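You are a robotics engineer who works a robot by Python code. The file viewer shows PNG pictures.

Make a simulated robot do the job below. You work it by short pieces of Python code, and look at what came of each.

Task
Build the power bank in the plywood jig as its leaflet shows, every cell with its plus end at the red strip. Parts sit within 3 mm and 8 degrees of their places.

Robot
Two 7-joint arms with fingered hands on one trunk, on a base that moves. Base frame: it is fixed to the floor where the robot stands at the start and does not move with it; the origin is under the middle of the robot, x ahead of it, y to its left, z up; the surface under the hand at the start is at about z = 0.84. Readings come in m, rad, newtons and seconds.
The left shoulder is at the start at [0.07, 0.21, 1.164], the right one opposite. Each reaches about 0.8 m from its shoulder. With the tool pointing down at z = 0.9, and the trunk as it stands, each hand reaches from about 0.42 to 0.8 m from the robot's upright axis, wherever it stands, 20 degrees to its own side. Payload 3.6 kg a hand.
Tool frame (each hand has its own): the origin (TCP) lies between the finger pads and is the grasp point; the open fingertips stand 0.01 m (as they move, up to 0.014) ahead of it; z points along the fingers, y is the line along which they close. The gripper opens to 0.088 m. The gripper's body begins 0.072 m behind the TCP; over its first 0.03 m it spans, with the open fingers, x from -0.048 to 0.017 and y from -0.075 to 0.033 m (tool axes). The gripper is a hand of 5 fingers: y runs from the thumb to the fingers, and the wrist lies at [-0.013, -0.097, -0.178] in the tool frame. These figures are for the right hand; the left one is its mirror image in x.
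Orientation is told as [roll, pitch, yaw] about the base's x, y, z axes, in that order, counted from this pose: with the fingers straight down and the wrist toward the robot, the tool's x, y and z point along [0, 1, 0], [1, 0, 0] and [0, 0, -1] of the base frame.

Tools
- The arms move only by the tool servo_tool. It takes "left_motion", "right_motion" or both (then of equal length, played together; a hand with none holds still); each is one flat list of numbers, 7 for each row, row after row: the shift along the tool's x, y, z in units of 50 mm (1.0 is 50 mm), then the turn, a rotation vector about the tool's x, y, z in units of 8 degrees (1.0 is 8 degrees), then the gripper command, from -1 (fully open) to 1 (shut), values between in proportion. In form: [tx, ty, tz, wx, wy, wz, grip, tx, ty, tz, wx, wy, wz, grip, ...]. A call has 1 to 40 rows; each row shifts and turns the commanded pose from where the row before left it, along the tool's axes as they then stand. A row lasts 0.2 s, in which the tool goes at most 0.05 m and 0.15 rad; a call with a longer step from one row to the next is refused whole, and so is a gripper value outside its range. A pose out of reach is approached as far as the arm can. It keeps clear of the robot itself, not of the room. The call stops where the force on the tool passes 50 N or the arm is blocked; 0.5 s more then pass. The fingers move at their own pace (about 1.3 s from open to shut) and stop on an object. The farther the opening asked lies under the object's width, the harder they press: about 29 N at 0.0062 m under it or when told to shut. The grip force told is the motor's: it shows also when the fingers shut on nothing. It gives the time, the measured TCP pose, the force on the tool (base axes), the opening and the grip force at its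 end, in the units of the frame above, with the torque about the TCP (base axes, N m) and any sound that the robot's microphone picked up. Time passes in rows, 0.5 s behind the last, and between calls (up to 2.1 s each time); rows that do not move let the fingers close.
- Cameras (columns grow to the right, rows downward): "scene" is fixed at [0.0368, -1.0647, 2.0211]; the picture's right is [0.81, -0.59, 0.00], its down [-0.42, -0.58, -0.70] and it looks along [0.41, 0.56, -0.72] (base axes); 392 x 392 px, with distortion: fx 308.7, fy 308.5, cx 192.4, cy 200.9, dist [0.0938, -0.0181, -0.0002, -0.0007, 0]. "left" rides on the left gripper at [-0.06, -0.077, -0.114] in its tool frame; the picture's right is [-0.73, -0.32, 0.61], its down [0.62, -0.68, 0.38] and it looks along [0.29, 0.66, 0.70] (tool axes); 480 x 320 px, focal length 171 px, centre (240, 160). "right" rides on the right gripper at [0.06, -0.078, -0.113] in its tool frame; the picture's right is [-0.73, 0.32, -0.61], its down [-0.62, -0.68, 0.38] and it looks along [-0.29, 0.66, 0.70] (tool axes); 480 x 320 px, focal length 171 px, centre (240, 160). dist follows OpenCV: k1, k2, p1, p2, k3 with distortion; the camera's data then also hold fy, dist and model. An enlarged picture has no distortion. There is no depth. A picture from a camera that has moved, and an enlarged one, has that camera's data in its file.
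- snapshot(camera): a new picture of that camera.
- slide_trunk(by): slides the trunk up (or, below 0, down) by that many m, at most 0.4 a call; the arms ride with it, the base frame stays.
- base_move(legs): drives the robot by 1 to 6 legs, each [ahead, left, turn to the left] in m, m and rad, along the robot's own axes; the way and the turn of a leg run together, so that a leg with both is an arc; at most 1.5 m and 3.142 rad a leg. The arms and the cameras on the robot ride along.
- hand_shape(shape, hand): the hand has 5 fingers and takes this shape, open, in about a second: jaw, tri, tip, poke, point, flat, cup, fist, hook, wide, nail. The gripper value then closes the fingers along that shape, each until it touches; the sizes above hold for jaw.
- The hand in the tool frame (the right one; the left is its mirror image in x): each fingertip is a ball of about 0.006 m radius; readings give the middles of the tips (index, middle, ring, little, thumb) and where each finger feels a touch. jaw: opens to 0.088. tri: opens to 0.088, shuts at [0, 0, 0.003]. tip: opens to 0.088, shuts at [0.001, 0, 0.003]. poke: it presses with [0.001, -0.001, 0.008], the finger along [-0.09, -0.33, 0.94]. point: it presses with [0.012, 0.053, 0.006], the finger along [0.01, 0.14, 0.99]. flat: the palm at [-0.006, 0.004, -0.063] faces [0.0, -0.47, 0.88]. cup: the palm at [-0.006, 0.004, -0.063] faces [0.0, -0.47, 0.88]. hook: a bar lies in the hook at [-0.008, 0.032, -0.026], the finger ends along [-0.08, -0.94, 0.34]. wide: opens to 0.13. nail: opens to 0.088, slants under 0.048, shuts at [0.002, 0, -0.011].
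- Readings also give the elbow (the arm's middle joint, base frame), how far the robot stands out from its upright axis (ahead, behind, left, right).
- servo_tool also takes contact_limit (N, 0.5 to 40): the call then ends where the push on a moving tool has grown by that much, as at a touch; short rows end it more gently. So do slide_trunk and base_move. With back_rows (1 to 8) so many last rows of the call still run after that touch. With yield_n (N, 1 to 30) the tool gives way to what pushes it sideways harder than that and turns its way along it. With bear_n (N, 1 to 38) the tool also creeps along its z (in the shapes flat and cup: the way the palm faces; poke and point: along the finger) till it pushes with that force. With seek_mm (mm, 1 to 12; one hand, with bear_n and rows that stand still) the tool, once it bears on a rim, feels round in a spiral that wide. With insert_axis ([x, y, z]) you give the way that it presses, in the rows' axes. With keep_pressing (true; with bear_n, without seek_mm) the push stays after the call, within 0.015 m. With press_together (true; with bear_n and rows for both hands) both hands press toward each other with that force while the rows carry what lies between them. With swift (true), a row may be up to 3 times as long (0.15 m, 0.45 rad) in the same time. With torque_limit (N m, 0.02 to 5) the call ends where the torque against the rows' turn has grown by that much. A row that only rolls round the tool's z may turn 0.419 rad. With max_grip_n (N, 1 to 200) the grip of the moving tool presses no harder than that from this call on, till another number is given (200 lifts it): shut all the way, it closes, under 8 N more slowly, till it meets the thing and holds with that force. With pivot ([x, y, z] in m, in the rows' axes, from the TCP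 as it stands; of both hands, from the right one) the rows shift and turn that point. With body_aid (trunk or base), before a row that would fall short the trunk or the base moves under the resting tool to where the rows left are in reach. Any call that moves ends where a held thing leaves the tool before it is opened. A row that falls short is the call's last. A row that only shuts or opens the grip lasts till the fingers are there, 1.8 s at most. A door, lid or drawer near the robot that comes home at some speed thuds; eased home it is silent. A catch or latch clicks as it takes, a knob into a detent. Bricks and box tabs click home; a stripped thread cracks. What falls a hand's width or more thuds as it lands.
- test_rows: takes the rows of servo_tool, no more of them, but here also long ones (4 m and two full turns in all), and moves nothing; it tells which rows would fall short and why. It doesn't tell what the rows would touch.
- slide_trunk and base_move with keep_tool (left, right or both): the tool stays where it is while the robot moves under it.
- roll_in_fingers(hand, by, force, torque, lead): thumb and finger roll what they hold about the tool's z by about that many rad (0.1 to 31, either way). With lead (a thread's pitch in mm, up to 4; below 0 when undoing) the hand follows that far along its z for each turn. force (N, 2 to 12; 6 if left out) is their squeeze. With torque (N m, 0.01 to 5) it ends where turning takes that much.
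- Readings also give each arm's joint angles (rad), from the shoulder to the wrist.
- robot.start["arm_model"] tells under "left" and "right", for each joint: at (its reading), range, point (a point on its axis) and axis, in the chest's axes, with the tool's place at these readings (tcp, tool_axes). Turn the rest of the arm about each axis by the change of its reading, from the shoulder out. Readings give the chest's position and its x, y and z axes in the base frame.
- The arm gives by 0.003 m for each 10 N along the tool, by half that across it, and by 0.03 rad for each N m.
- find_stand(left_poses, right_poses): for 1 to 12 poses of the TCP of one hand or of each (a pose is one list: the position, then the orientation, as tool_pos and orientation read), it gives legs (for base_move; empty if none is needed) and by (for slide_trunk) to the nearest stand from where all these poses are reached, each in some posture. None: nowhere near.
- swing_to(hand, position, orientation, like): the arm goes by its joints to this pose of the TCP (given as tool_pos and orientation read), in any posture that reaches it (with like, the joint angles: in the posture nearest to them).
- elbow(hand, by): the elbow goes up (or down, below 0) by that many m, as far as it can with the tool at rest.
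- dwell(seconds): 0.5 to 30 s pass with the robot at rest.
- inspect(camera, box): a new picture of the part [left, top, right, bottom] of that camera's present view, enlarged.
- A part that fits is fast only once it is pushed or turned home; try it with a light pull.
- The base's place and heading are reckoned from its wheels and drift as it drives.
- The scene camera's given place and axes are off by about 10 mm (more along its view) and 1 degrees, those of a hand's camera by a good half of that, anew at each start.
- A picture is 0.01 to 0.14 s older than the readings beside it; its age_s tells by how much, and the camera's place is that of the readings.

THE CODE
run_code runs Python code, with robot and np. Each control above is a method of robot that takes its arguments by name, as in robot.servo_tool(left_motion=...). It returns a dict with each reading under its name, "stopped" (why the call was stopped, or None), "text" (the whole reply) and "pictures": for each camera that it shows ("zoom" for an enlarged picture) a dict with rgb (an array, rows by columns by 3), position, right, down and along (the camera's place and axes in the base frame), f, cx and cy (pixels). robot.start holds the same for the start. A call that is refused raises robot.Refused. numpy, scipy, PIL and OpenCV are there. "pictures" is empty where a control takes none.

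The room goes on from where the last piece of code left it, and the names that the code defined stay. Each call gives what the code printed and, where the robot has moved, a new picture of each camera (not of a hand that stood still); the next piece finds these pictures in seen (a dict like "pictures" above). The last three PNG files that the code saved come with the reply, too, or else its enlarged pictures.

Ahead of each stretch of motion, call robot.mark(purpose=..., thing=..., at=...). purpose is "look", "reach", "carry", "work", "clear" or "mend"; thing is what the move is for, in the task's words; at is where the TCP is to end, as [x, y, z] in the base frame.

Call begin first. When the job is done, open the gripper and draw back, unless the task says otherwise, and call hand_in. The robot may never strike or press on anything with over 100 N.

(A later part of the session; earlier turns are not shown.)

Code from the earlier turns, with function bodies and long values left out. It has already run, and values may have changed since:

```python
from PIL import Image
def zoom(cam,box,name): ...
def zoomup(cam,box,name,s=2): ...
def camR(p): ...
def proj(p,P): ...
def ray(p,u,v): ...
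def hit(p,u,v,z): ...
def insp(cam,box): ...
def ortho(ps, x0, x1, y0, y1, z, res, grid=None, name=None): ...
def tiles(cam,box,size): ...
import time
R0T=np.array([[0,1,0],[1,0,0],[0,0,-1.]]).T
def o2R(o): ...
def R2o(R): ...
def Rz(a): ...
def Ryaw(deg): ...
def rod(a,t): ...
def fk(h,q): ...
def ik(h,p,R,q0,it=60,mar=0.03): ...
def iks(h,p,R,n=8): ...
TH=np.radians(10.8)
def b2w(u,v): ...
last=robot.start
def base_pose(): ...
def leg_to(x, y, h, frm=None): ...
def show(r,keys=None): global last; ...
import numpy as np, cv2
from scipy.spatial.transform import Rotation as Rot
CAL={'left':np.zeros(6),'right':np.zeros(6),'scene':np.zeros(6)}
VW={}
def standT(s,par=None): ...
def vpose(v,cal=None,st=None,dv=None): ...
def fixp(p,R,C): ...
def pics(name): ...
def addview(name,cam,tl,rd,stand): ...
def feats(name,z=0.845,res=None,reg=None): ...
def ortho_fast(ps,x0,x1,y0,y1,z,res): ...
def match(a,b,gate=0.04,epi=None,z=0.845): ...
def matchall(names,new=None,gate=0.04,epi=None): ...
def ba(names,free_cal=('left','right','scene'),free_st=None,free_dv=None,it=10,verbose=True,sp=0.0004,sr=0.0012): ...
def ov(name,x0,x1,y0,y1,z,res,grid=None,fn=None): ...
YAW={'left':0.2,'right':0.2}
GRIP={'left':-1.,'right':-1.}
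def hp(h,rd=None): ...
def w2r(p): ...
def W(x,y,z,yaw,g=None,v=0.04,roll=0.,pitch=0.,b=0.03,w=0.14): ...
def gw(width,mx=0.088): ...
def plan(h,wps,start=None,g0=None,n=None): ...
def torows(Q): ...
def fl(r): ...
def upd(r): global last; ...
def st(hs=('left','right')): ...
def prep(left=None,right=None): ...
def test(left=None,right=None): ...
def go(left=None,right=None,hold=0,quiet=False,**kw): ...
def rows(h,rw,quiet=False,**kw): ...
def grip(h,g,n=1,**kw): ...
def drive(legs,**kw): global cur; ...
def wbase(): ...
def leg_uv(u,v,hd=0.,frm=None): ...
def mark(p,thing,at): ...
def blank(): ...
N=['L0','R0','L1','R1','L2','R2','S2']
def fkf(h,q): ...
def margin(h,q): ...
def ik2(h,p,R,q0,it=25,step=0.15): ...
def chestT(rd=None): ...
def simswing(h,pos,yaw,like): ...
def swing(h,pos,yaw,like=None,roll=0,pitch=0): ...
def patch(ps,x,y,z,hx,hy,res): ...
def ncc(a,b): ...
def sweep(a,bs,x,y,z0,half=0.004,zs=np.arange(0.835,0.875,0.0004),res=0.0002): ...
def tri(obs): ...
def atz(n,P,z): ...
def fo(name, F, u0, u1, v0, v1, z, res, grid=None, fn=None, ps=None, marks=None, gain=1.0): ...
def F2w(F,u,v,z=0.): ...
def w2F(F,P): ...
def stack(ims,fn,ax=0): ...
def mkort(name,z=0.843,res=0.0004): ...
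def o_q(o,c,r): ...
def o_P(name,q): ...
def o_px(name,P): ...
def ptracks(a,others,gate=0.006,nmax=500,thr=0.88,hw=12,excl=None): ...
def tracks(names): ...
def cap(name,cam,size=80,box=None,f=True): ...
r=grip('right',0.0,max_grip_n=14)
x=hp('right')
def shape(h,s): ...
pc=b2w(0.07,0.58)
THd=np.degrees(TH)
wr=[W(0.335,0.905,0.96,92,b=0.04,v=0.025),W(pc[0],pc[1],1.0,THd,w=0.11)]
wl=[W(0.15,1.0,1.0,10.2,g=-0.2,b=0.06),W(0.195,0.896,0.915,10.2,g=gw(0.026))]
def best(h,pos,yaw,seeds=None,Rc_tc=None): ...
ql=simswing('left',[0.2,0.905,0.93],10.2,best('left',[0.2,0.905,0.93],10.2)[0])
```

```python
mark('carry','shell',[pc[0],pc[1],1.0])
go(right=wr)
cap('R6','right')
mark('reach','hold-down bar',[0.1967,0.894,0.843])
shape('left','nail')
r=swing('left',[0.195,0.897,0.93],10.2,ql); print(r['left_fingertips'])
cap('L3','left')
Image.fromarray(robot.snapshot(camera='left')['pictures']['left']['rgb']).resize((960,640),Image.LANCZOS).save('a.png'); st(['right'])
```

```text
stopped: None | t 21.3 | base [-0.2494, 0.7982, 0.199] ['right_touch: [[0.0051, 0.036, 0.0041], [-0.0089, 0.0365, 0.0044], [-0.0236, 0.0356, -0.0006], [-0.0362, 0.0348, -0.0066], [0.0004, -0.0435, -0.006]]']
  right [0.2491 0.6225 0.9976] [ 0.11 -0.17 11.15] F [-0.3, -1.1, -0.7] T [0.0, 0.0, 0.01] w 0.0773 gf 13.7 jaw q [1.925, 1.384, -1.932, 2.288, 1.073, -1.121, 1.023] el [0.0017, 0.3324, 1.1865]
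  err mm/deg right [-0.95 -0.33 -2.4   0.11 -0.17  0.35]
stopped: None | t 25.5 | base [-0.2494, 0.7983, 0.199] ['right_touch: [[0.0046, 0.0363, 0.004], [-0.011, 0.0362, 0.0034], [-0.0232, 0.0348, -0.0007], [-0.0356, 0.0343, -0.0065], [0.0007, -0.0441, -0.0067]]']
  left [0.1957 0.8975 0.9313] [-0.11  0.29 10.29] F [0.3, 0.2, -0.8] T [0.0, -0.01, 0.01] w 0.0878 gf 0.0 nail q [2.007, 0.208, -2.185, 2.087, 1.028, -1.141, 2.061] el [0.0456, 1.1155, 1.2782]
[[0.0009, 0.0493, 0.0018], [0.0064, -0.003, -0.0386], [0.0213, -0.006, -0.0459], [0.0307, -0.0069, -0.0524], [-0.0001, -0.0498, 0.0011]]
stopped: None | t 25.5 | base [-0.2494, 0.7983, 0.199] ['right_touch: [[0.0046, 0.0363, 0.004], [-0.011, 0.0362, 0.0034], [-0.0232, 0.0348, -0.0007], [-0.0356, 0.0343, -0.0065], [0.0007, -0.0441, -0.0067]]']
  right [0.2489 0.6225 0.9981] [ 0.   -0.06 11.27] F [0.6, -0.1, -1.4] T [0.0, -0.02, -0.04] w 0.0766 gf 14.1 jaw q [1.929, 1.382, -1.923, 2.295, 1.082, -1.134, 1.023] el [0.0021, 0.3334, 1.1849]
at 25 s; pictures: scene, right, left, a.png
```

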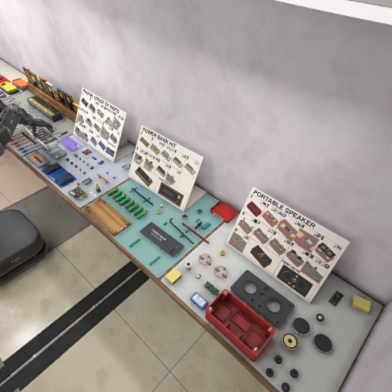

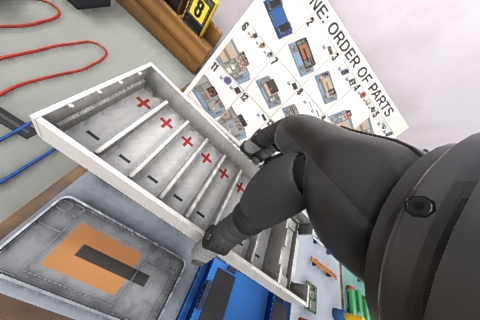

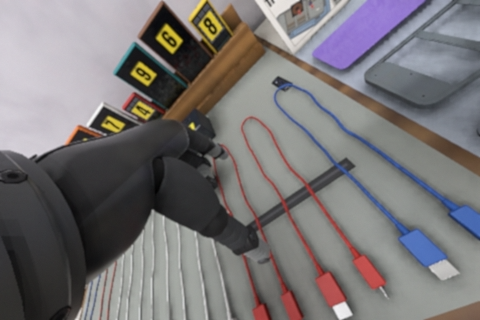

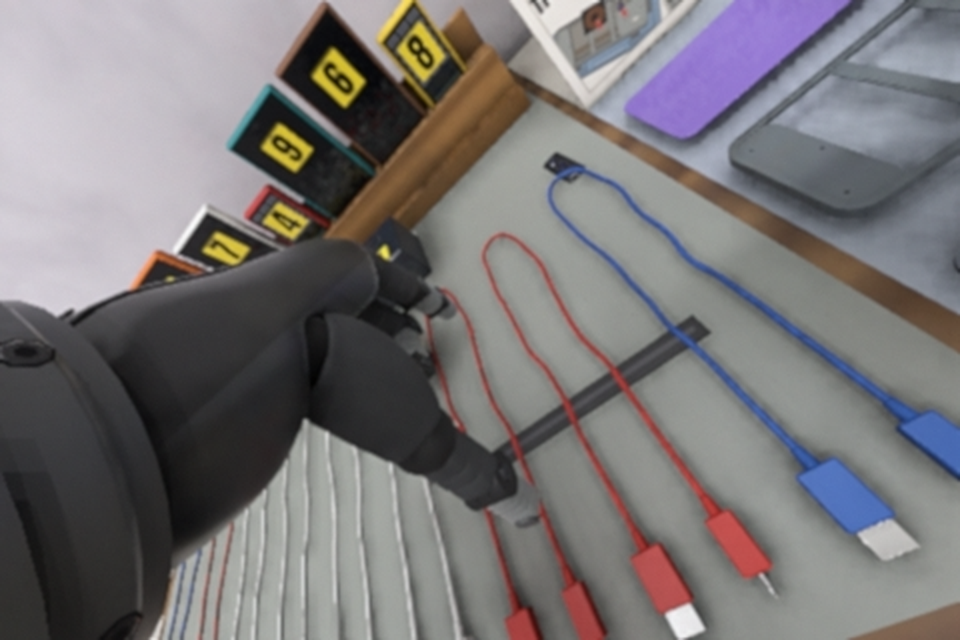

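```python
N+=['R4','L3']
for n in ['R4','L3']: print(n,ptracks(n,N,gate=0.008))
for n in ['R3','R2','L1']: print(n,ptracks(n,N,gate=0.006))
X,tm,cnt=ba(N,it=8,verbose=2,c0=8)
print(np.histogram(X[(tm<0.0005)&(cnt>2),2],np.arange(0.83,0.87,0.002)))
FB=(0.1967,0.894,np.radians(10.15))
stack([fo(n,FB,-0.025,0.025,-0.11,0.11,0.840,0.00018,0.01) for n in ['L3','R2','R3','R4']],'a.png',0)
st(['left'])
```

```text
R4 (74, 143)
L3 (57, 105)
R3 (119, 245)
R2 (150, 242)
L1 (169, 306)
tracks 1078 obs 2956 median err mm 0.074
  left [ 3.06 -0.29 -1.08 -6.66  4.14 -2.02] +- [2.08 1.34 2.37 1.63 1.39 1.37]
  right [  7.94   1.43   3.63 -10.94   2.34   5.64] +- [2.06 1.38 2.37 1.22 1.38 1.34]
  scene [ 3.63  4.91 -7.05 -8.45  7.01  0.32] +- [2.39 3.02 3.06 0.96 1.38 1.25]
  1 [ -1.89   1.13 -11.8 ] +- [0.72 0.92 1.48]
  2 [  0.42   6.59 -21.02] +- [1.13 1.25 1.39]
  L0 [-0.43  0.51  0.27  0.24 -0.72 -1.95] +- [0.37 0.35 0.29 1.16 1.24 1.37]
  R0 [ 0.43 -0.5  -0.26  0.07 -0.18 -2.65] +- [0.37 0.35 0.32 1.19 1.27 1.33]
  L1 [ 0.02 -0.57  0.69  1.16 -4.08 -0.47] +- [0.37 0.35 0.27 1.13 1.11 1.36]
  R1 [-0.02  0.57 -0.08  0.45  0.56 -0.29] +- [0.37 0.35 0.27 1.04 1.14 1.33]
  L2 [ 0.61 -0.1  -0.25 -1.84  5.13  0.59] +- [0.36 0.35 0.36 1.26 1.3  1.25]
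  R2 [-0.52 -0.19  0.02 -0.91 -0.39  2.06] +- [0.36 0.35 0.3  1.1  1.13 1.02]
  R3 [-0.04  0.02  0.68  0.48 -1.29 -0.32] +- [0.29 0.29 0.26 1.31 1.32 1.03]
  R4 [ 0.07  0.03 -0.36 -0.73  1.72  0.82] +- [0.29 0.29 0.28 1.65 1.41 1.11]
  L3 [-0.12  0.24 -0.73  0.23 -0.14  2.01] +- [0.39 0.37 0.29 1.58 1.28 1.23]
  good obs: {'L0': 280, 'R0': 172, 'L1': 479, 'R1': 341, 'L2': 137, 'R2': 421, 'S2': 282, 'R3': 276, 'R4': 150, 'L3': 107}
(array([ 0,  0,  0,  0,  8, 88, 20, 27, 32, 57, 38,  4,  8,  0,  2,  2,  6,  0,  0,  0]), array([0.83 , 0.832, 0.834, 0.836, 0.838, 0.84 , 0.842, 0.844, 0.846, 0.848, 0.85 , 0.852, 0.854, 0.856, 0.858, 0.86 , 0.862, 0.864, 0.866, 0.868, 0.87 ]))
stopped: None | t 25.5 | base [-0.2494, 0.7983, 0.199] ['right_touch: [[0.0046, 0.0363, 0.004], [-0.011, 0.0362, 0.0034], [-0.0232, 0.0348, -0.0007], [-0.0356, 0.0343, -0.0065], [0.0007, -0.0441, -0.0067]]']
  left [0.1952 0.8955 0.9313] [-0.11  0.29 10.31] F [0.3, 0.2, -0.8] T [0.0, -0.01, 0.01] w 0.0878 gf 0.0 nail q [2.007, 0.208, -2.185, 2.087, 1.028, -1.141, 2.061] el [0.0456, 1.1155, 1.2782]
at 25 s; pictures: a.png
```

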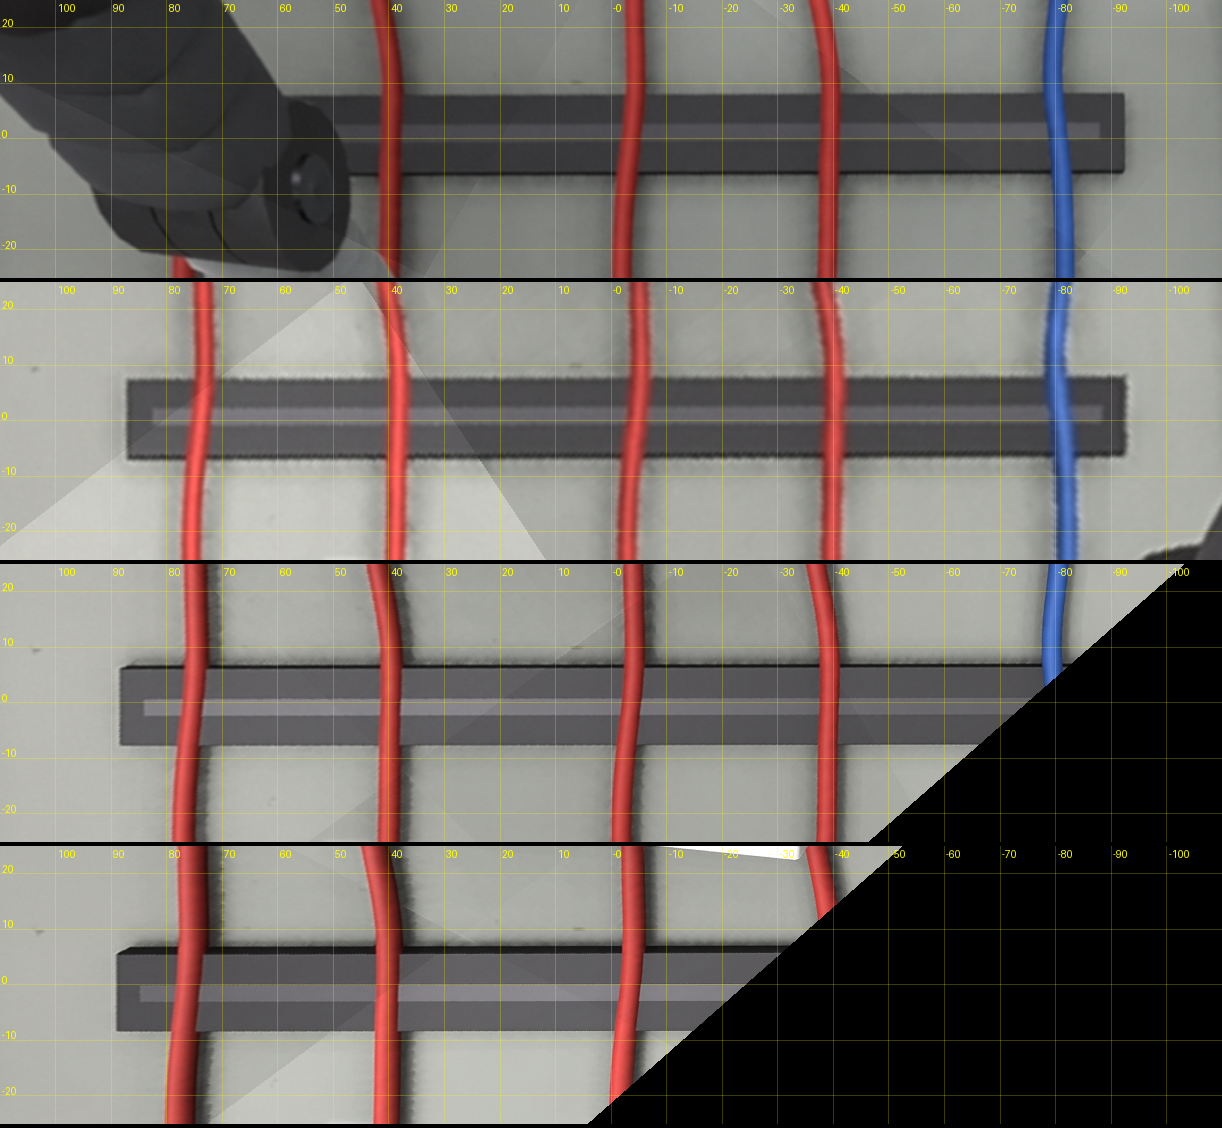

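```python
pb=F2w(FB,0.0,-0.0025)
r=go(left=[W(pb[0],pb[1],0.862,10.15,g=gw(0.025),v=0.02)])
print(r['left_fingertips'])
cap('L4','left')
Image.fromarray(robot.snapshot(camera='left')['pictures']['left']['rgb']).resize((960,640),Image.LANCZOS).save('a.png')
z=zoomup('left',[190,140,310,240],'b.png',2)
```

```text
stopped: None | t 27.1 | base [-0.2494, 0.7982, 0.199] ['right_touch: [[0.005, 0.0368, 0.0045], [-0.0091, 0.0365, 0.003], [-0.0232, 0.0344, -0.0005], [-0.035, 0.0345, -0.0079], [0.0008, -0.0441, -0.0062]]']
  left [0.1994 0.8938 0.8619] [ 0.11 -0.34  9.74] F [-0.3, 0.3, -0.5] T [0.01, 0.01, -0.01] w 0.0281 gf 6.9 nail q [1.78, 0.187, -2.208, 2.0, 0.819, -1.194, 2.1] el [0.0643, 1.1115, 1.212]
  err mm/deg left [ 2.25  2.25 -0.1   0.11 -0.34 -0.41]
[[-0.0016, 0.0191, -0.0105], [0.0064, -0.003, -0.0386], [0.0213, -0.0053, -0.0472], [0.0307, -0.0069, -0.0524], [-0.0014, -0.0218, -0.011]]
at 27 s; pictures: scene, left, a.png, b.png
```

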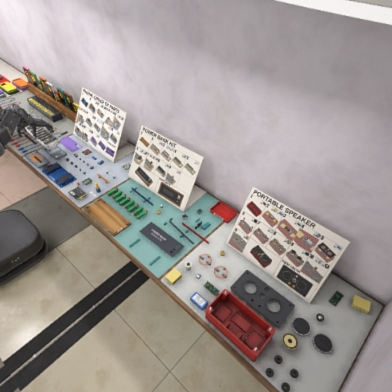

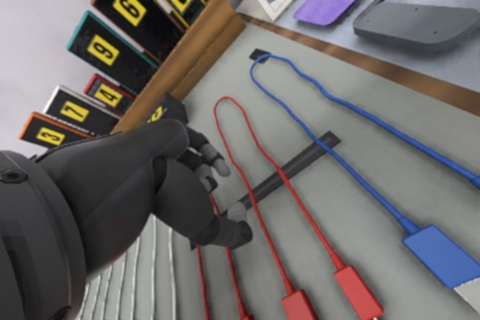

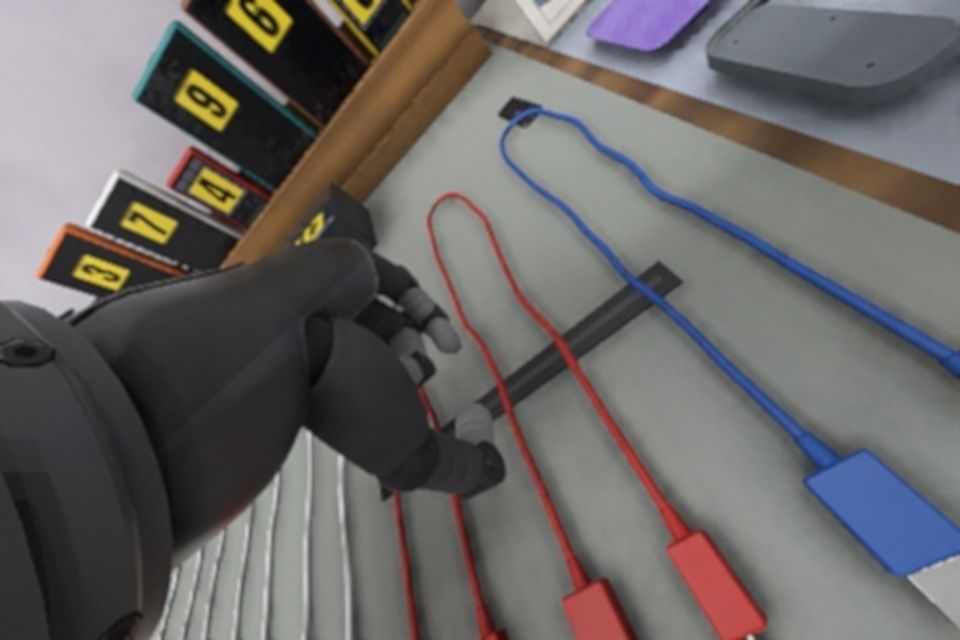

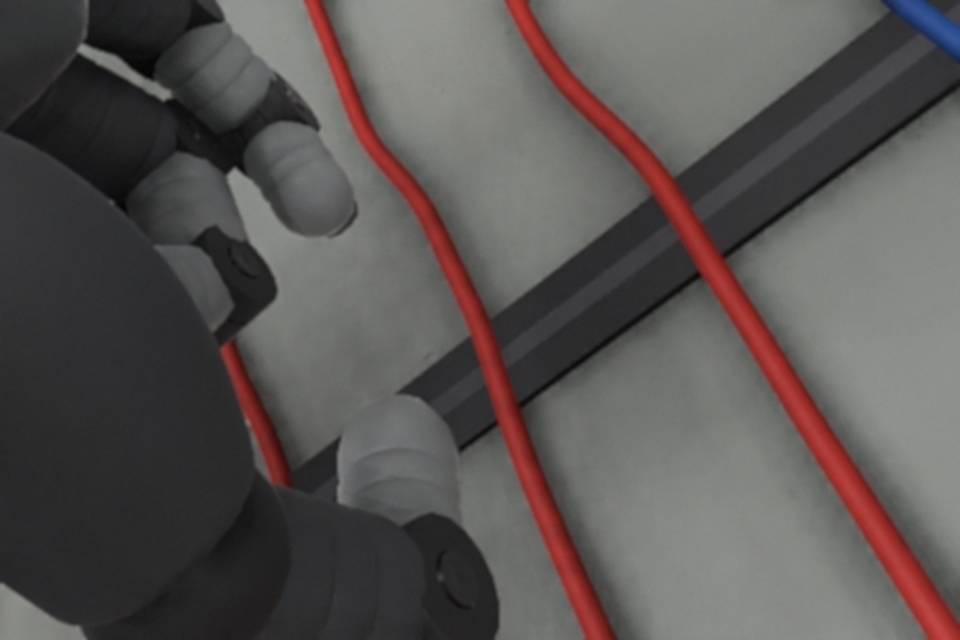

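```python
rs=robot.snapshot(camera='left'); print(rs.keys()); print(rs['text'])
print(rs['pictures']['left']['position'],r['pictures']['left']['position'],VW['L4']['C0'],seen['left']['position'])
for n,v in VW.items():
    if v['cam']!='scene': print(n,v['Rt'].T@(v['C0']-v['tcp']),np.degrees(Rot.from_matrix(v['Rt'].T@v['R0']).as_rotvec()))
N+=['L4']; print(ptracks('L4',N,gate=0.005)); X,tm,cnt=ba(N,it=5,verbose=1,c0=4)
stack([fo(n,FB,-0.025,0.025,-0.11,0.11,0.8425,0.00018,0.01) for n in ['L4','L3','R4']],'a.png',0)
```

```text
dict_keys(['stopped', 'text', 'taken', 'pictures'])
taken
Traceback (most recent call last):
  File "code34", line 3, in <module>
    print(rs['pictures']['left']['position'],r['pictures']['left']['position'],VW['L4']['C0'],seen['left']['position'])
                                             ~~~~~~~~~~~~~^^^^^^^^
KeyError: 'left'
at 27 s; pictures: none, as the robot has not moved
```

```python
print(rs['taken'],rs['pictures']['left']['position'],VW['L4']['C0'],seen['left']['position'])
for n,v in VW.items():
    if v['cam']!='scene': print(n,v['Rt'].T@(v['C0']-v['tcp']),np.degrees(Rot.from_matrix(v['Rt'].T@v['R0']).as_rotvec()))
N+=['L4']; print(ptracks('L4',N,gate=0.005)); X,tm,cnt=ba(N,it=5,verbose=1,c0=4)
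stack([fo(n,FB,-0.025,0.025,-0.11,0.11,0.8425,0.00018,0.01) for n in ['L4','L3','R4']],'a.png',0)
```

```text
[0.1315 0.8211 0.9747] [0.1315 0.8211 0.9747] [0.1315 0.8211 0.9747]
L0 [-0.0601 -0.0784 -0.1151] [ -39.3429  -45.563  -136.0259]
R0 [ 0.0612 -0.0802 -0.115 ] [-39.4023  45.9188 136.1363]
L1 [-0.0585 -0.0782 -0.1142] [ -39.2498  -45.3368 -136.1979]
R1 [ 0.0591 -0.0767 -0.1145] [-39.2537  45.6962 136.1811]
L2 [-0.0589 -0.0773 -0.1143] [ -39.3302  -45.5906 -136.1833]
R2 [ 0.0601 -0.0779 -0.1142] [-39.246   45.7142 136.1739]
R3 [ 0.0601 -0.0773 -0.1129] [-39.2496  45.7586 136.0565]
R4 [ 0.0607 -0.0776 -0.1149] [-39.4633  45.6488 136.0282]
R5 [ 0.0611 -0.0783 -0.1154] [-39.3292  45.6898 136.1337]
R6 [ 0.0599 -0.0776 -0.1149] [-39.4283  45.6707 136.1234]
L3 [-0.0589 -0.0773 -0.1139] [ -39.4033  -45.7474 -136.0918]
L4 [-0.0615 -0.078  -0.1134] [ -39.358   -45.6637 -136.2612]
(30, 59)
tracks 1108 obs 3045 median err mm 0.077
  left [ 2.9  -0.24 -0.84 -6.69  4.58 -1.82] +- [2.08 1.33 2.35 1.57 1.3  1.27]
  right [  7.7    1.49   3.71 -11.22   2.4    5.93] +- [2.05 1.37 2.36 1.15 1.37 1.29]
  scene [ 3.28  5.19 -7.34 -8.51  7.24  0.69] +- [2.3  2.98 2.98 0.94 1.33 1.17]
  1 [ -1.78   1.34 -11.79] +- [0.69 0.89 1.48]
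  2 [  0.76   7.08 -21.13] +- [1.02 1.13 1.35]
  good obs: {'L0': 281, 'R0': 172, 'L1': 490, 'R1': 344, 'L2': 140, 'R2': 425, 'S2': 281, 'R3': 282, 'R4': 149, 'L3': 136, 'L4': 29}
at 27 s; pictures: a.png
```

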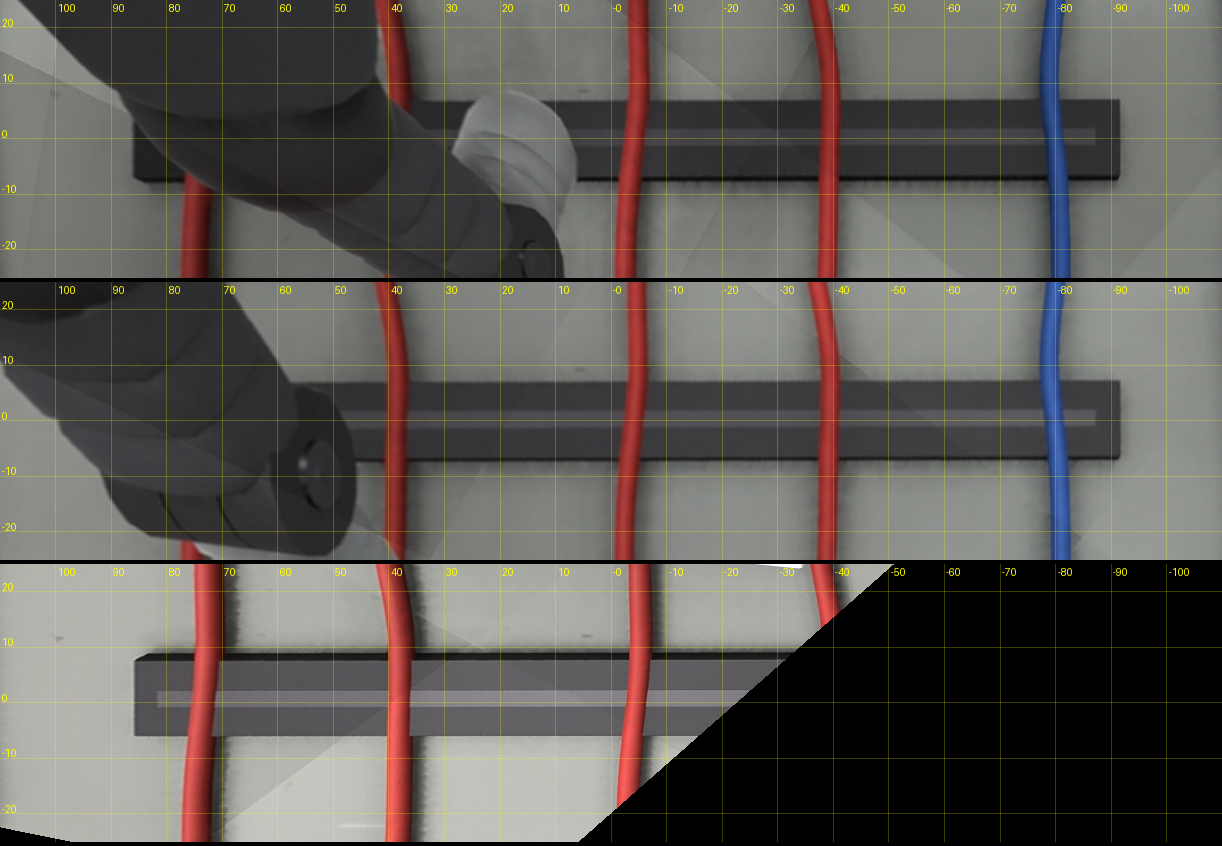

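```python
src=r'''
def mount(h):
    vs=[v for v in VW.values() if v['cam']==h]
    t=np.mean([v['Rt'].T@(v['C0']-v['tcp']) for v in vs],0); R=Rot.from_matrix([v['Rt'].T@v['R0'] for v in vs]).mean().as_matrix()
    return R@Rot.from_rotvec(CAL[h][3:]).as_matrix(), t+R@CAL[h][:3]
def tcpv(name):
    v=VW[name]; R,C=vpose(v); Rm,tm_=mount(v['cam']); Rt=R@Rm.T; o=R2o(Rt); o[2]+=2*np.pi*np.round((YAW[v['cam']]-o[2])/(2*np.pi))
    return np.r_[C-Rt@tm_,o]
EST={'left':None,'right':None}
_hp=globals().get('_hp',hp)
def hp(h,rd=None):
    if rd is None and EST[h] is not None: return EST[h].copy()
    return _hp(h,rd)
def upd(r):
    global last
    last={**last,**r}
    for h in YAW: EST[h]=None; YAW[h]=_hp(h)[5]
def usev(name):
    h=VW[name]['cam']; EST[h]=tcpv(name); print('tcp from view',EST[h][:3],np.round(np.degrees(EST[h][3:]),2),'vs reading mm/deg',np.round((EST[h]-_hp(h))*[1e3,1e3,1e3,57.3,57.3,57.3],2))
'''
open('est_src.py','w').write(src); exec(src)
s=open('ba2_src.py').read().replace("sp=0.0004","sp=0.0007"); open('ba2_src.py','w').write(s); exec(s)
X,tm,cnt=ba(N,it=4,verbose=2,c0=1)
usev('L4'); print(w2F(FB,hp('left')[:3]))
stack([fo(n,FB,-0.025,0.025,-0.11,0.11,0.8425,0.00018,0.01) for n in ['L4','L3']],'a.png',0)
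```

```text
tracks 1108 obs 3045 median err mm 0.075
  left [ 2.95  0.2  -0.77 -5.98  4.09 -1.6 ] +- [2.12 1.42 2.39 1.83 1.46 1.58]
  right [  7.53   1.38   3.7  -11.23   2.46   6.31] +- [2.1  1.45 2.4  1.39 1.54 1.58]
  scene [ 4.22  5.01 -7.1  -8.4   6.63  0.16] +- [3.03 3.27 3.39 1.11 1.69 1.55]
  1 [ -1.86   1.12 -11.05] +- [1.03 1.21 1.74]
  2 [  0.51   6.4  -19.29] +- [1.47 1.53 1.52]
  L0 [-0.66  0.7   0.31  0.2  -0.47 -0.96] +- [0.61 0.58 0.45 1.13 1.23 1.45]
  R0 [ 0.66 -0.67 -0.31  0.61  0.32 -1.35] +- [0.61 0.58 0.51 1.25 1.29 1.44]
  L1 [ 0.08 -0.62  0.75  1.28 -3.73 -0.08] +- [0.61 0.58 0.39 1.11 1.09 1.45]
  R1 [-0.08  0.62 -0.08  0.29  0.46 -0.01] +- [0.61 0.58 0.41 1.08 1.17 1.45]
  L2 [ 0.82 -0.2  -0.42 -1.73  4.79 -0.2 ] +- [0.58 0.55 0.58 1.28 1.38 1.22]
  R2 [-0.77 -0.16  0.06 -1.02 -0.54  1.42] +- [0.59 0.58 0.47 1.13 1.17 1.05]
  R3 [-0.04  0.05  0.77  0.66 -1.68 -0.9 ] +- [0.5  0.5  0.4  1.38 1.4  1.04]
  R4 [ 0.12  0.1  -0.41 -0.57  1.91  0.41] +- [0.5  0.5  0.44 1.65 1.45 1.13]
  L3 [-0.36  0.04 -0.98 -0.27 -0.39  1.17] +- [0.48 0.47 0.38 1.57 1.21 1.09]
  L4 [ 0.22  0.18  0.31  0.36 -0.02  0.22] +- [0.49 0.47 0.42 1.76 1.64 1.18]
  good obs: {'L0': 280, 'R0': 172, 'L1': 488, 'R1': 345, 'L2': 136, 'R2': 422, 'S2': 284, 'R3': 280, 'R4': 149, 'L3': 136, 'L4': 29}
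tcp from view [0.1997 0.8927 0.8614] [ 0.08 -0.41  9.96] vs reading mm/deg [ 0.42 -1.66 -0.46 -0.04 -0.07  0.12]
[ 0.0028 -0.0018  0.8614]
at 27 s; pictures: a.png
```

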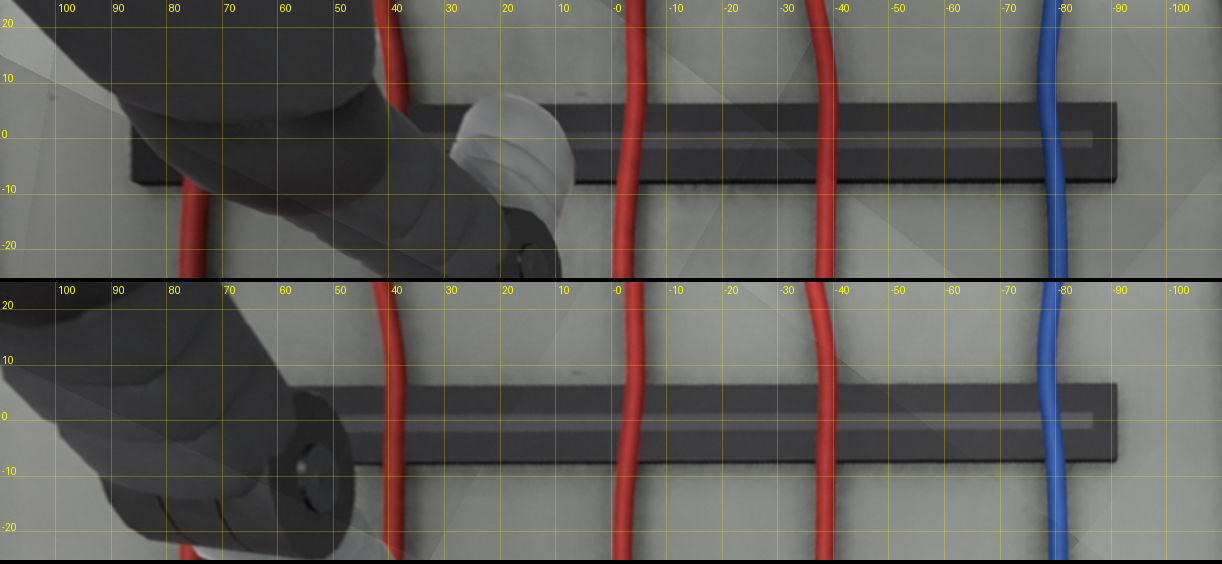

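```python
pb=F2w(FB,0.0,-0.001)
r=go(left=[W(pb[0],pb[1],0.842,10.15,v=0.012)]); print(r['left_fingertips'])
r=rows('left',[[0,0,0,0,0,0,GRIP['left']]]*5,bear_n=3); print(r['left_fingertips']); print(w2F(FB,hp('left')[:3]))
z=zoomup('left',[190,140,310,240],'b.png',2)
```

```text
stopped: None | t 29.1 | base [-0.2494, 0.7982, 0.199] ['right_touch: [[0.0048, 0.036, 0.0032], [-0.0088, 0.0358, 0.0035], [-0.0231, 0.0346, 0.0003], [-0.0352, 0.0342, -0.0064], [0.0007, -0.0441, -0.0059]]']
  left [0.194  0.8913 0.8428] [ 0.    0.17 10.3 ] F [0.5, 1.2, -0.1] T [0.01, 0.0, -0.01] w 0.025 gf 0.0 nail q [1.707, 0.19, -2.204, 1.977, 0.771, -1.213, 2.103] el [0.0685, 1.1126, 1.189]
  err mm/deg left [-2.91 -1.74  0.8   0.    0.17  0.15]
[[-0.0016, 0.0194, -0.0114], [0.007, -0.0028, -0.0402], [0.0213, -0.0053, -0.0472], [0.0307, -0.0069, -0.0524], [-0.0004, -0.0188, -0.0114]]
stopped: None | t 30.6 | base [-0.2494, 0.7982, 0.199] ['left_mean force: [-0.04, -0.28, -0.07]', 'right_mean force: [-0.1, -0.02, -0.81]', 'right_touch: [[0.0049, 0.0355, 0.0042], [-0.01, 0.0352, 0.0036], [-0.0234, 0.0347, 0.0], [-0.0358, 0.0335, -0.0055], [0.0016, -0.0438, -0.0068]]']
  left [0.1938 0.8915 0.8362] [ 0.    0.17 10.3 ] F [0.3, -0.1, 0.3] T [0.04, -0.01, 0.01] w 0.025 gf 0.1 nail q [1.695, 0.187, -2.208, 1.97, 0.759, -1.213, 2.107] el [0.0696, 1.1122, 1.1862]
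[[-0.0016, 0.0194, -0.0114], [0.007, -0.0028, -0.0402], [0.0213, -0.0053, -0.0472], [0.0307, -0.0069, -0.0524], [-0.0004, -0.0188, -0.0114]]
[-0.0033 -0.002   0.8362]
at 31 s; pictures: scene, left, b.png
```

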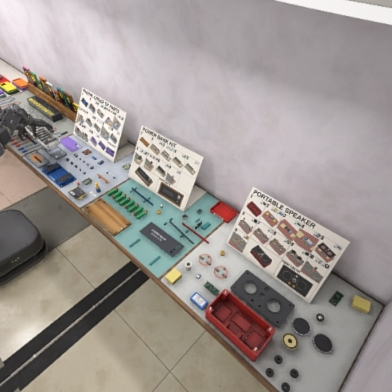

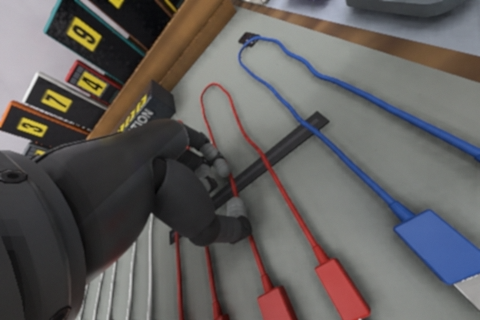

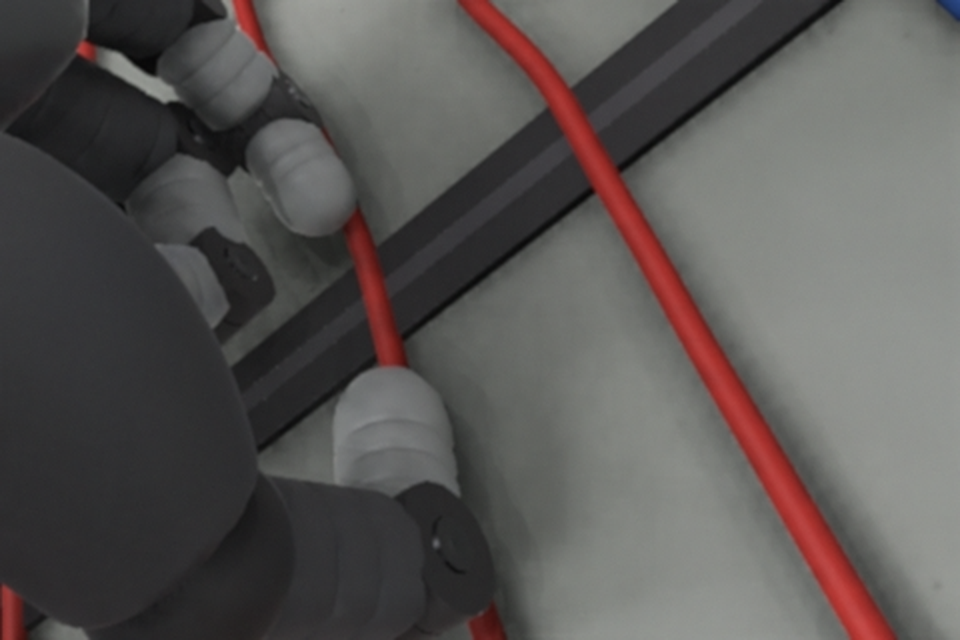

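```python
g=GRIP['left']
r=rows('left',[[0,0.0025/0.05,0,0,0,0,g]]+[[0,0,0,0,0,0,g]]*6,bear_n=3); print(w2F(FB,hp('left')[:3]))
```

```text
stopped: None | t 32.1 | base [-0.2494, 0.7982, 0.199] ['left_mean force: [0.65, -0.23, 2.18]', 'left_touch: [[-0.0057, 0.0154, -0.0045], -, -, -, -]', 'right_mean force: [-0.15, -0.18, -0.64]', 'right_touch: [[0.0047, 0.036, 0.0042], [-0.0095, 0.0362, 0.0037], [-0.0228, 0.0357, -0.0003], [-0.0354, 0.0336, -0.006], [0.0013, -0.044, -0.006]]']
  left [0.1969 0.8923 0.8344] [-0.11  0.11 10.3 ] F [0.8, -1.4, 4.8] T [0.04, -0.04, -0.02] w 0.0249 gf 0.1 nail q [1.688, 0.187, -2.21, 1.958, 0.752, -1.208, 2.101] el [0.0677, 1.1143, 1.1844]
[-0.0001 -0.0017  0.8344]
at 32 s; pictures: scene
```

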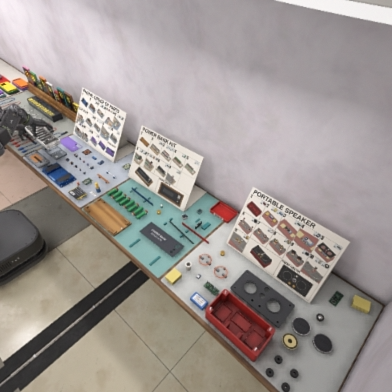

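```python
r=rows('left',[[0,0,0,0,0,0,1]],bear_n=3,max_grip_n=5); print(r['left_fingertips'])
z=zoomup('left',[190,140,310,240],'a.png',2)
```

```text
stopped: None | t 34.0 | base [-0.2494, 0.7982, 0.199] ['left_touch: [[-0.0012, 0.0067, -0.0066], -, -, -, [0.0, -0.0086, -0.0062]]', 'right_touch: [[0.005, 0.0361, 0.0046], [-0.0093, 0.0358, 0.0034], [-0.0229, 0.0347, -0.0005], [-0.0363, 0.0346, -0.0063], [0.0006, -0.0433, -0.0061]]']
  left [0.1967 0.8918 0.8358] [-0.11  0.17 10.3 ] F [1.2, -0.5, 1.8] T [-0.04, 0.0, 0.0] w 0.01 gf 5.5 nail q [1.688, 0.187, -2.208, 1.96, 0.756, -1.208, 2.101] el [0.0677, 1.1143, 1.1844]
[[-0.0029, 0.0093, -0.0104], [0.0063, -0.0031, -0.0456], [0.0202, -0.0069, -0.0509], [0.0298, -0.007, -0.0558], [-0.0018, -0.0128, -0.0118]]
at 34 s; pictures: scene, left, a.png
```

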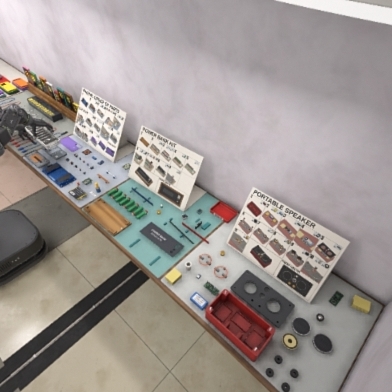

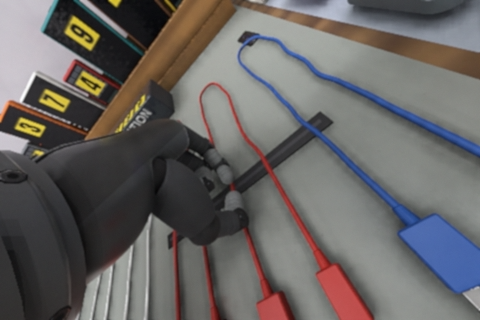

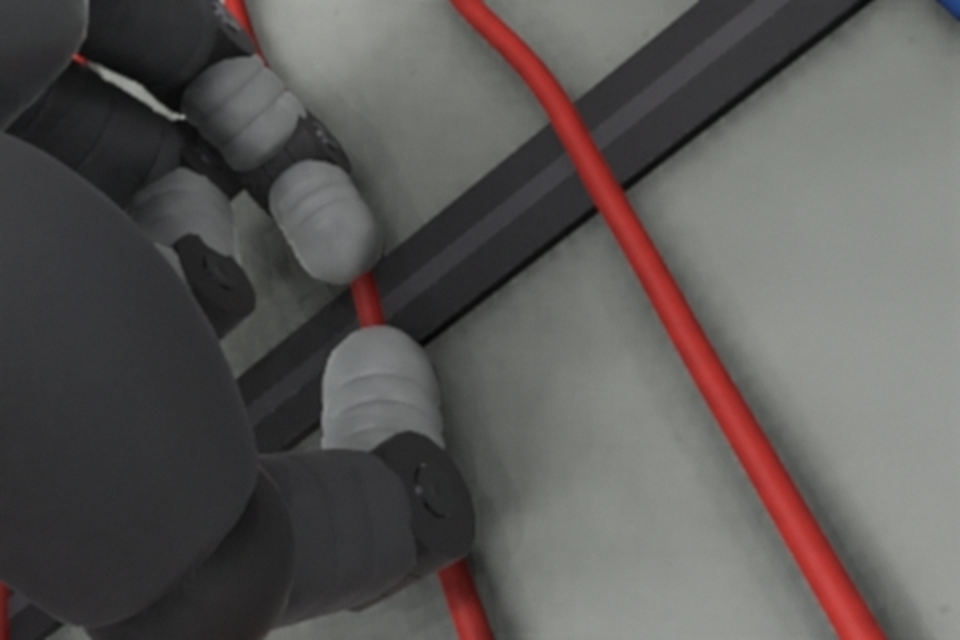

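```python
mark('carry','hold-down bar',[0.197,0.892,0.875])
r=rows('left',[[0,0,-0.004/0.05,0,0,0,1]]+[[0,0,-0.008/0.05,0,0,0,1]]*4); print(r['left_fingertips'])
z=zoomup('left',[150,90,360,260],'a.png',2)
```

```text
stopped: None | t 35.6 | base [-0.2494, 0.7982, 0.199] ['left_touch: [[0.0012, 0.0049, -0.006], -, -, -, [0.0013, -0.0093, -0.0059]]', 'right_touch: [[0.0044, 0.0366, 0.0036], [-0.01, 0.0367, 0.0038], [-0.0235, 0.0354, 0.0015], -, [0.0008, -0.0442, -0.0057]]']
  left [0.1969 0.893  0.8699] [-0.11  0.17 10.35] F [0.0, 0.5, -0.2] T [0.01, 0.0, -0.01] w 0.0092 gf 4.4 nail q [1.759, 0.22, -2.155, 2.012, 0.833, -1.232, 2.056] el [0.0641, 1.1195, 1.2053]
[[-0.0029, 0.0093, -0.0104], [0.0062, -0.0024, -0.0483], [0.0203, -0.0042, -0.0525], [0.0305, -0.0053, -0.0578], [-0.0018, -0.0128, -0.0118]]
at 36 s; pictures: scene, left, a.png
```

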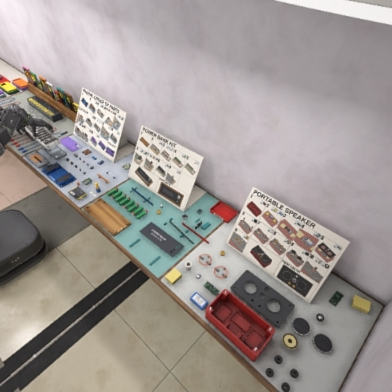

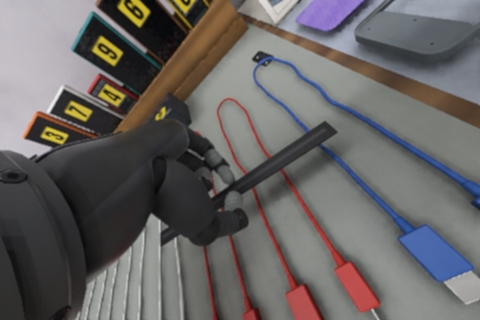

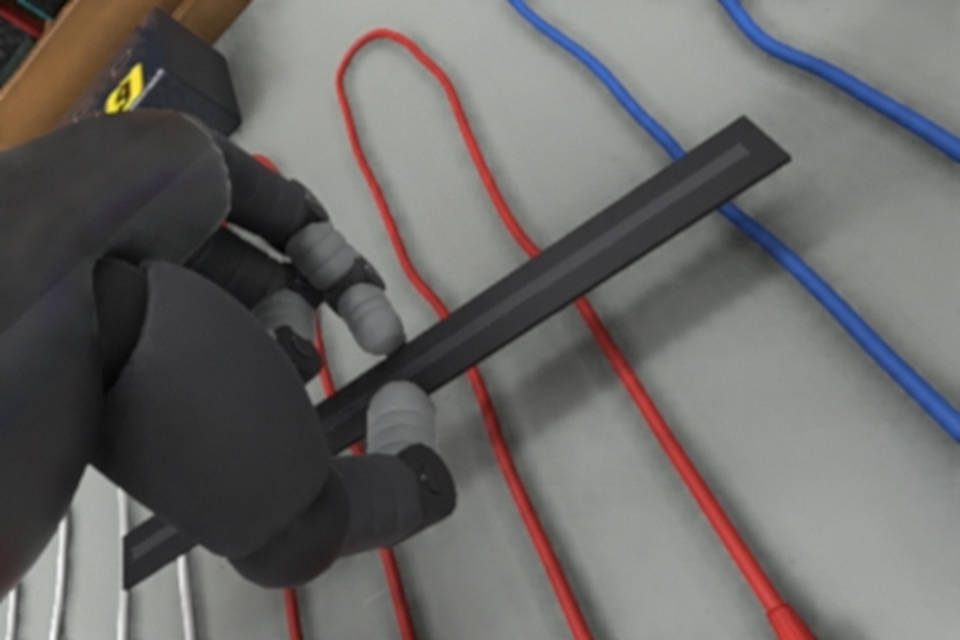

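```python
# level chest frame of the model (it was given with a small tilt)
Rm0=Rot.from_rotvec([0.0,0,0]).as_matrix()
def mdl(h,x,y,z,yaw,pitch=0,roll=0,seeds=None):
    P=np.array([x+0.012,y+(0.012 if h=='left' else 0.014),z-1.165-0.008]); R=Rot.from_euler('xyz',np.radians([roll,pitch,yaw])).as_matrix()@R0T
    s=1 if h=='right' else -1
    sd=seeds or ([[1.39,0.65,-1.7,1.36,2.08,-0.92,-1.12],[1.3,0.5,-2.1,1.7,1.65,-0.4,-0.55]] if s*yaw>45 else [[1.41,0.67,-1.78,1.85,0.68,-1.15,1.46],[0.7,1.1,-1.1,2.0,0.5,-1.0,1.0]] if s*yaw>-45 else [[0.8,0.6,-1.2,1.5,-0.5,-1.2,2.4],[1.4,0.7,-1.7,1.5,-0.3,-1.2,2.5]])
    return max((ik2(h,P,R,q,22,0.25) for q in sd),key=lambda a:a[1])
t=time.time()
ys=[0.1,0.0,-0.1,-0.2,-0.3,-0.4,-0.5]
for dz in [0,0.10]:
    print('trunk +',dz,' columns y',ys)
    for x in [0.64,0.58,0.52,0.46,0.40]:
        print(x,' | '.join(' '.join('%3d'%max(-9,100*mdl('right',x,y,0.86-dz,yaw)[1]) for y in ys) for yaw in [-90,0,90,180]))
print(time.time()-t)
```

```text
trunk + 0  columns y [0.1, 0.0, -0.1, -0.2, -0.3, -0.4, -0.5]
0.64  -9  -9  -9  -4   2   6  -9 |  21  41  48  58  72  71  68 |  -9  -9  11  -9  -9  -9  -9 |  -9  -9  -9  -9  -9  -9  -9
0.58  -9  -9  -4   2   5   8  11 |  29  33  38  49  65  71  70 |  34  48  42  31  13  -9  -9 |  -9  -9  -9  -9  -9  -9  -9
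0.52  -9  -8   3   5   4   5   8 |  25  26  28  40  59  71  76 |  54  65  57  45  29   8  -9 |  -9  -9  -9  -9  -9  -9  -9
0.46  -9   1   6   7   2   0   1 |  22  22  19  31  38  55  83 |  63  72  69  56  39  19  -5 |  -9  -9  -3  -4  -9  -9  -9
0.4  -9  -3  -9  -9  -2  -8  -8 |  19  18  10  11  18  37  66 |  64  58  51  55  46  26   4 |  -3   7   9   5  -2  -9  -9
trunk + 0.1  columns y [0.1, 0.0, -0.1, -0.2, -0.3, -0.4, -0.5]
0.64  -9  -9  -9  -9  -9  -9  -9 |  -9  45  63  75  70  81  -9 |  -9  -9  -9  -9  -9  -9  -9 |  -9  -9  -9  -9  -9  -9  -9
0.58  -9  -9  -4   5  10  13  23 |  26  42  49  64  71  83  84 |  -9  48  44  31  -9  -9  -9 |  -9  -9  -9  -9  -9  -9  -9
0.52  -9  -9   3   7   9  12  18 |  26  29  37  53  71  84 100 |  43  70  64  51  34   5  -9 |  -9  -9  -9  -9  -9  -9  -9
0.46  -9  -1   2   4   5   8  14 |  17  18  24  42  59  76 104 |  56  71  76  66  49  27  -9 |  -9  -9   0   0  -3  -9  -9
0.4  -9  -9  -9  -9  -1   2  10 |  11   8  10  31  41  58  86 |  59  60  68  75  61  40  11 |  -6   9  13  11   6   0  -9
8.956881761550903
at 36 s; pictures: none, as the robot has not moved
```

```python
PS=[('shell',0,0,0.863,0,0),('bpick',0.22,0.06,0.858,0,0),('bplace',-0.037,0.02,0.88,0,0),('rpick',0.225,-0.424,0.858,0,0),('rplace',0.037,0.02,0.88,180,0),
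    ('c1',0.135,0.15,0.855,90,0),('c8',0.135,-0.08,0.855,90,0),('f2',0.135,0.115,0.855,-90,10),('f7',0.135,-0.055,0.855,-90,10),('s1',0,0.1,0.88,90,0)]
def ev(ur,vr,hd,dzs=(0,0.1)):
    out=[]
    for nm,u,v,z,yaw,pit in PS:
        d=Rz(-np.radians(hd))@np.array([u-ur,v-vr,0]); out.append([max(-9,int(100*mdl('right',d[0],d[1],z-dz,yaw-hd,pit)[1])) for dz in dzs])
    return out
print([p[0] for p in PS])
for ur,vr,hd in [(-0.36,0.12,0),(-0.36,0.16,0),(-0.39,0.12,0),(-0.33,0.15,0),(-0.36,0.15,-15),(-0.33,0.2,-20),(-0.38,0.08,10),(-0.36,0.25,0),(-0.38,0.2,-15),(-0.33,0.3,-25)]:
    print(ur,vr,hd,ev(ur,vr,hd))
```

```text
['shell', 'bpick', 'bplace', 'rpick', 'rplace', 'c1', 'c8', 'f2', 'f7', 's1']
-0.36 0.12 0 [[3, 3], [35, 46], [-7, -9], [76, 44], [8, 13], [71, 69], [50, 58], [9, 8], [13, 14], [38, 56]]
-0.36 0.16 0 [[0, 12], [38, 50], [-9, -4], [58, -9], [7, 13], [70, 75], [44, 52], [13, 11], [12, 14], [34, 53]]
-0.39 0.12 0 [[8, 10], [40, 53], [0, -2], [62, -9], [2, 7], [65, 62], [44, 50], [5, 4], [12, 14], [49, 60]]
-0.33 0.15 0 [[-8, 3], [33, 42], [-9, -7], [77, 49], [12, 18], [73, 72], [51, 61], [8, 5], [12, 12], [24, 44]]
-0.36 0.15 -15 [[16, 19], [44, 45], [6, 5], [-9, -9], [-2, 1], [46, 36], [34, 37], [0, -1], [14, 14], [57, 63]]
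-0.33 0.2 -20 [[13, 27], [46, 52], [-1, 13], [-9, -9], [0, 4], [53, 44], [29, 31], [7, 5], [16, 16], [50, 64]]
-0.38 0.08 10 [[0, -3], [32, 42], [-6, -9], [76, 81], [10, 16], [74, 76], [58, 69], [9, 9], [11, 12], [35, 54]]
-0.36 0.25 0 [[0, 25], [48, 62], [-9, 10], [-9, -9], [1, 9], [63, 70], [28, 34], [14, 14], [10, 15], [33, 52]]
-0.38 0.2 -15 [[23, 33], [52, 51], [8, 19], [-9, -9], [-7, -3], [48, 40], [22, 19], [4, 2], [14, 15], [63, 69]]
-0.33 0.3 -25 [[25, 47], [60, 59], [8, 29], [-9, -9], [-7, -3], [41, 44], [2, -9], [13, 11], [17, 17], [57, 65]]
at 36 s; pictures: none, as the robot has not moved
```

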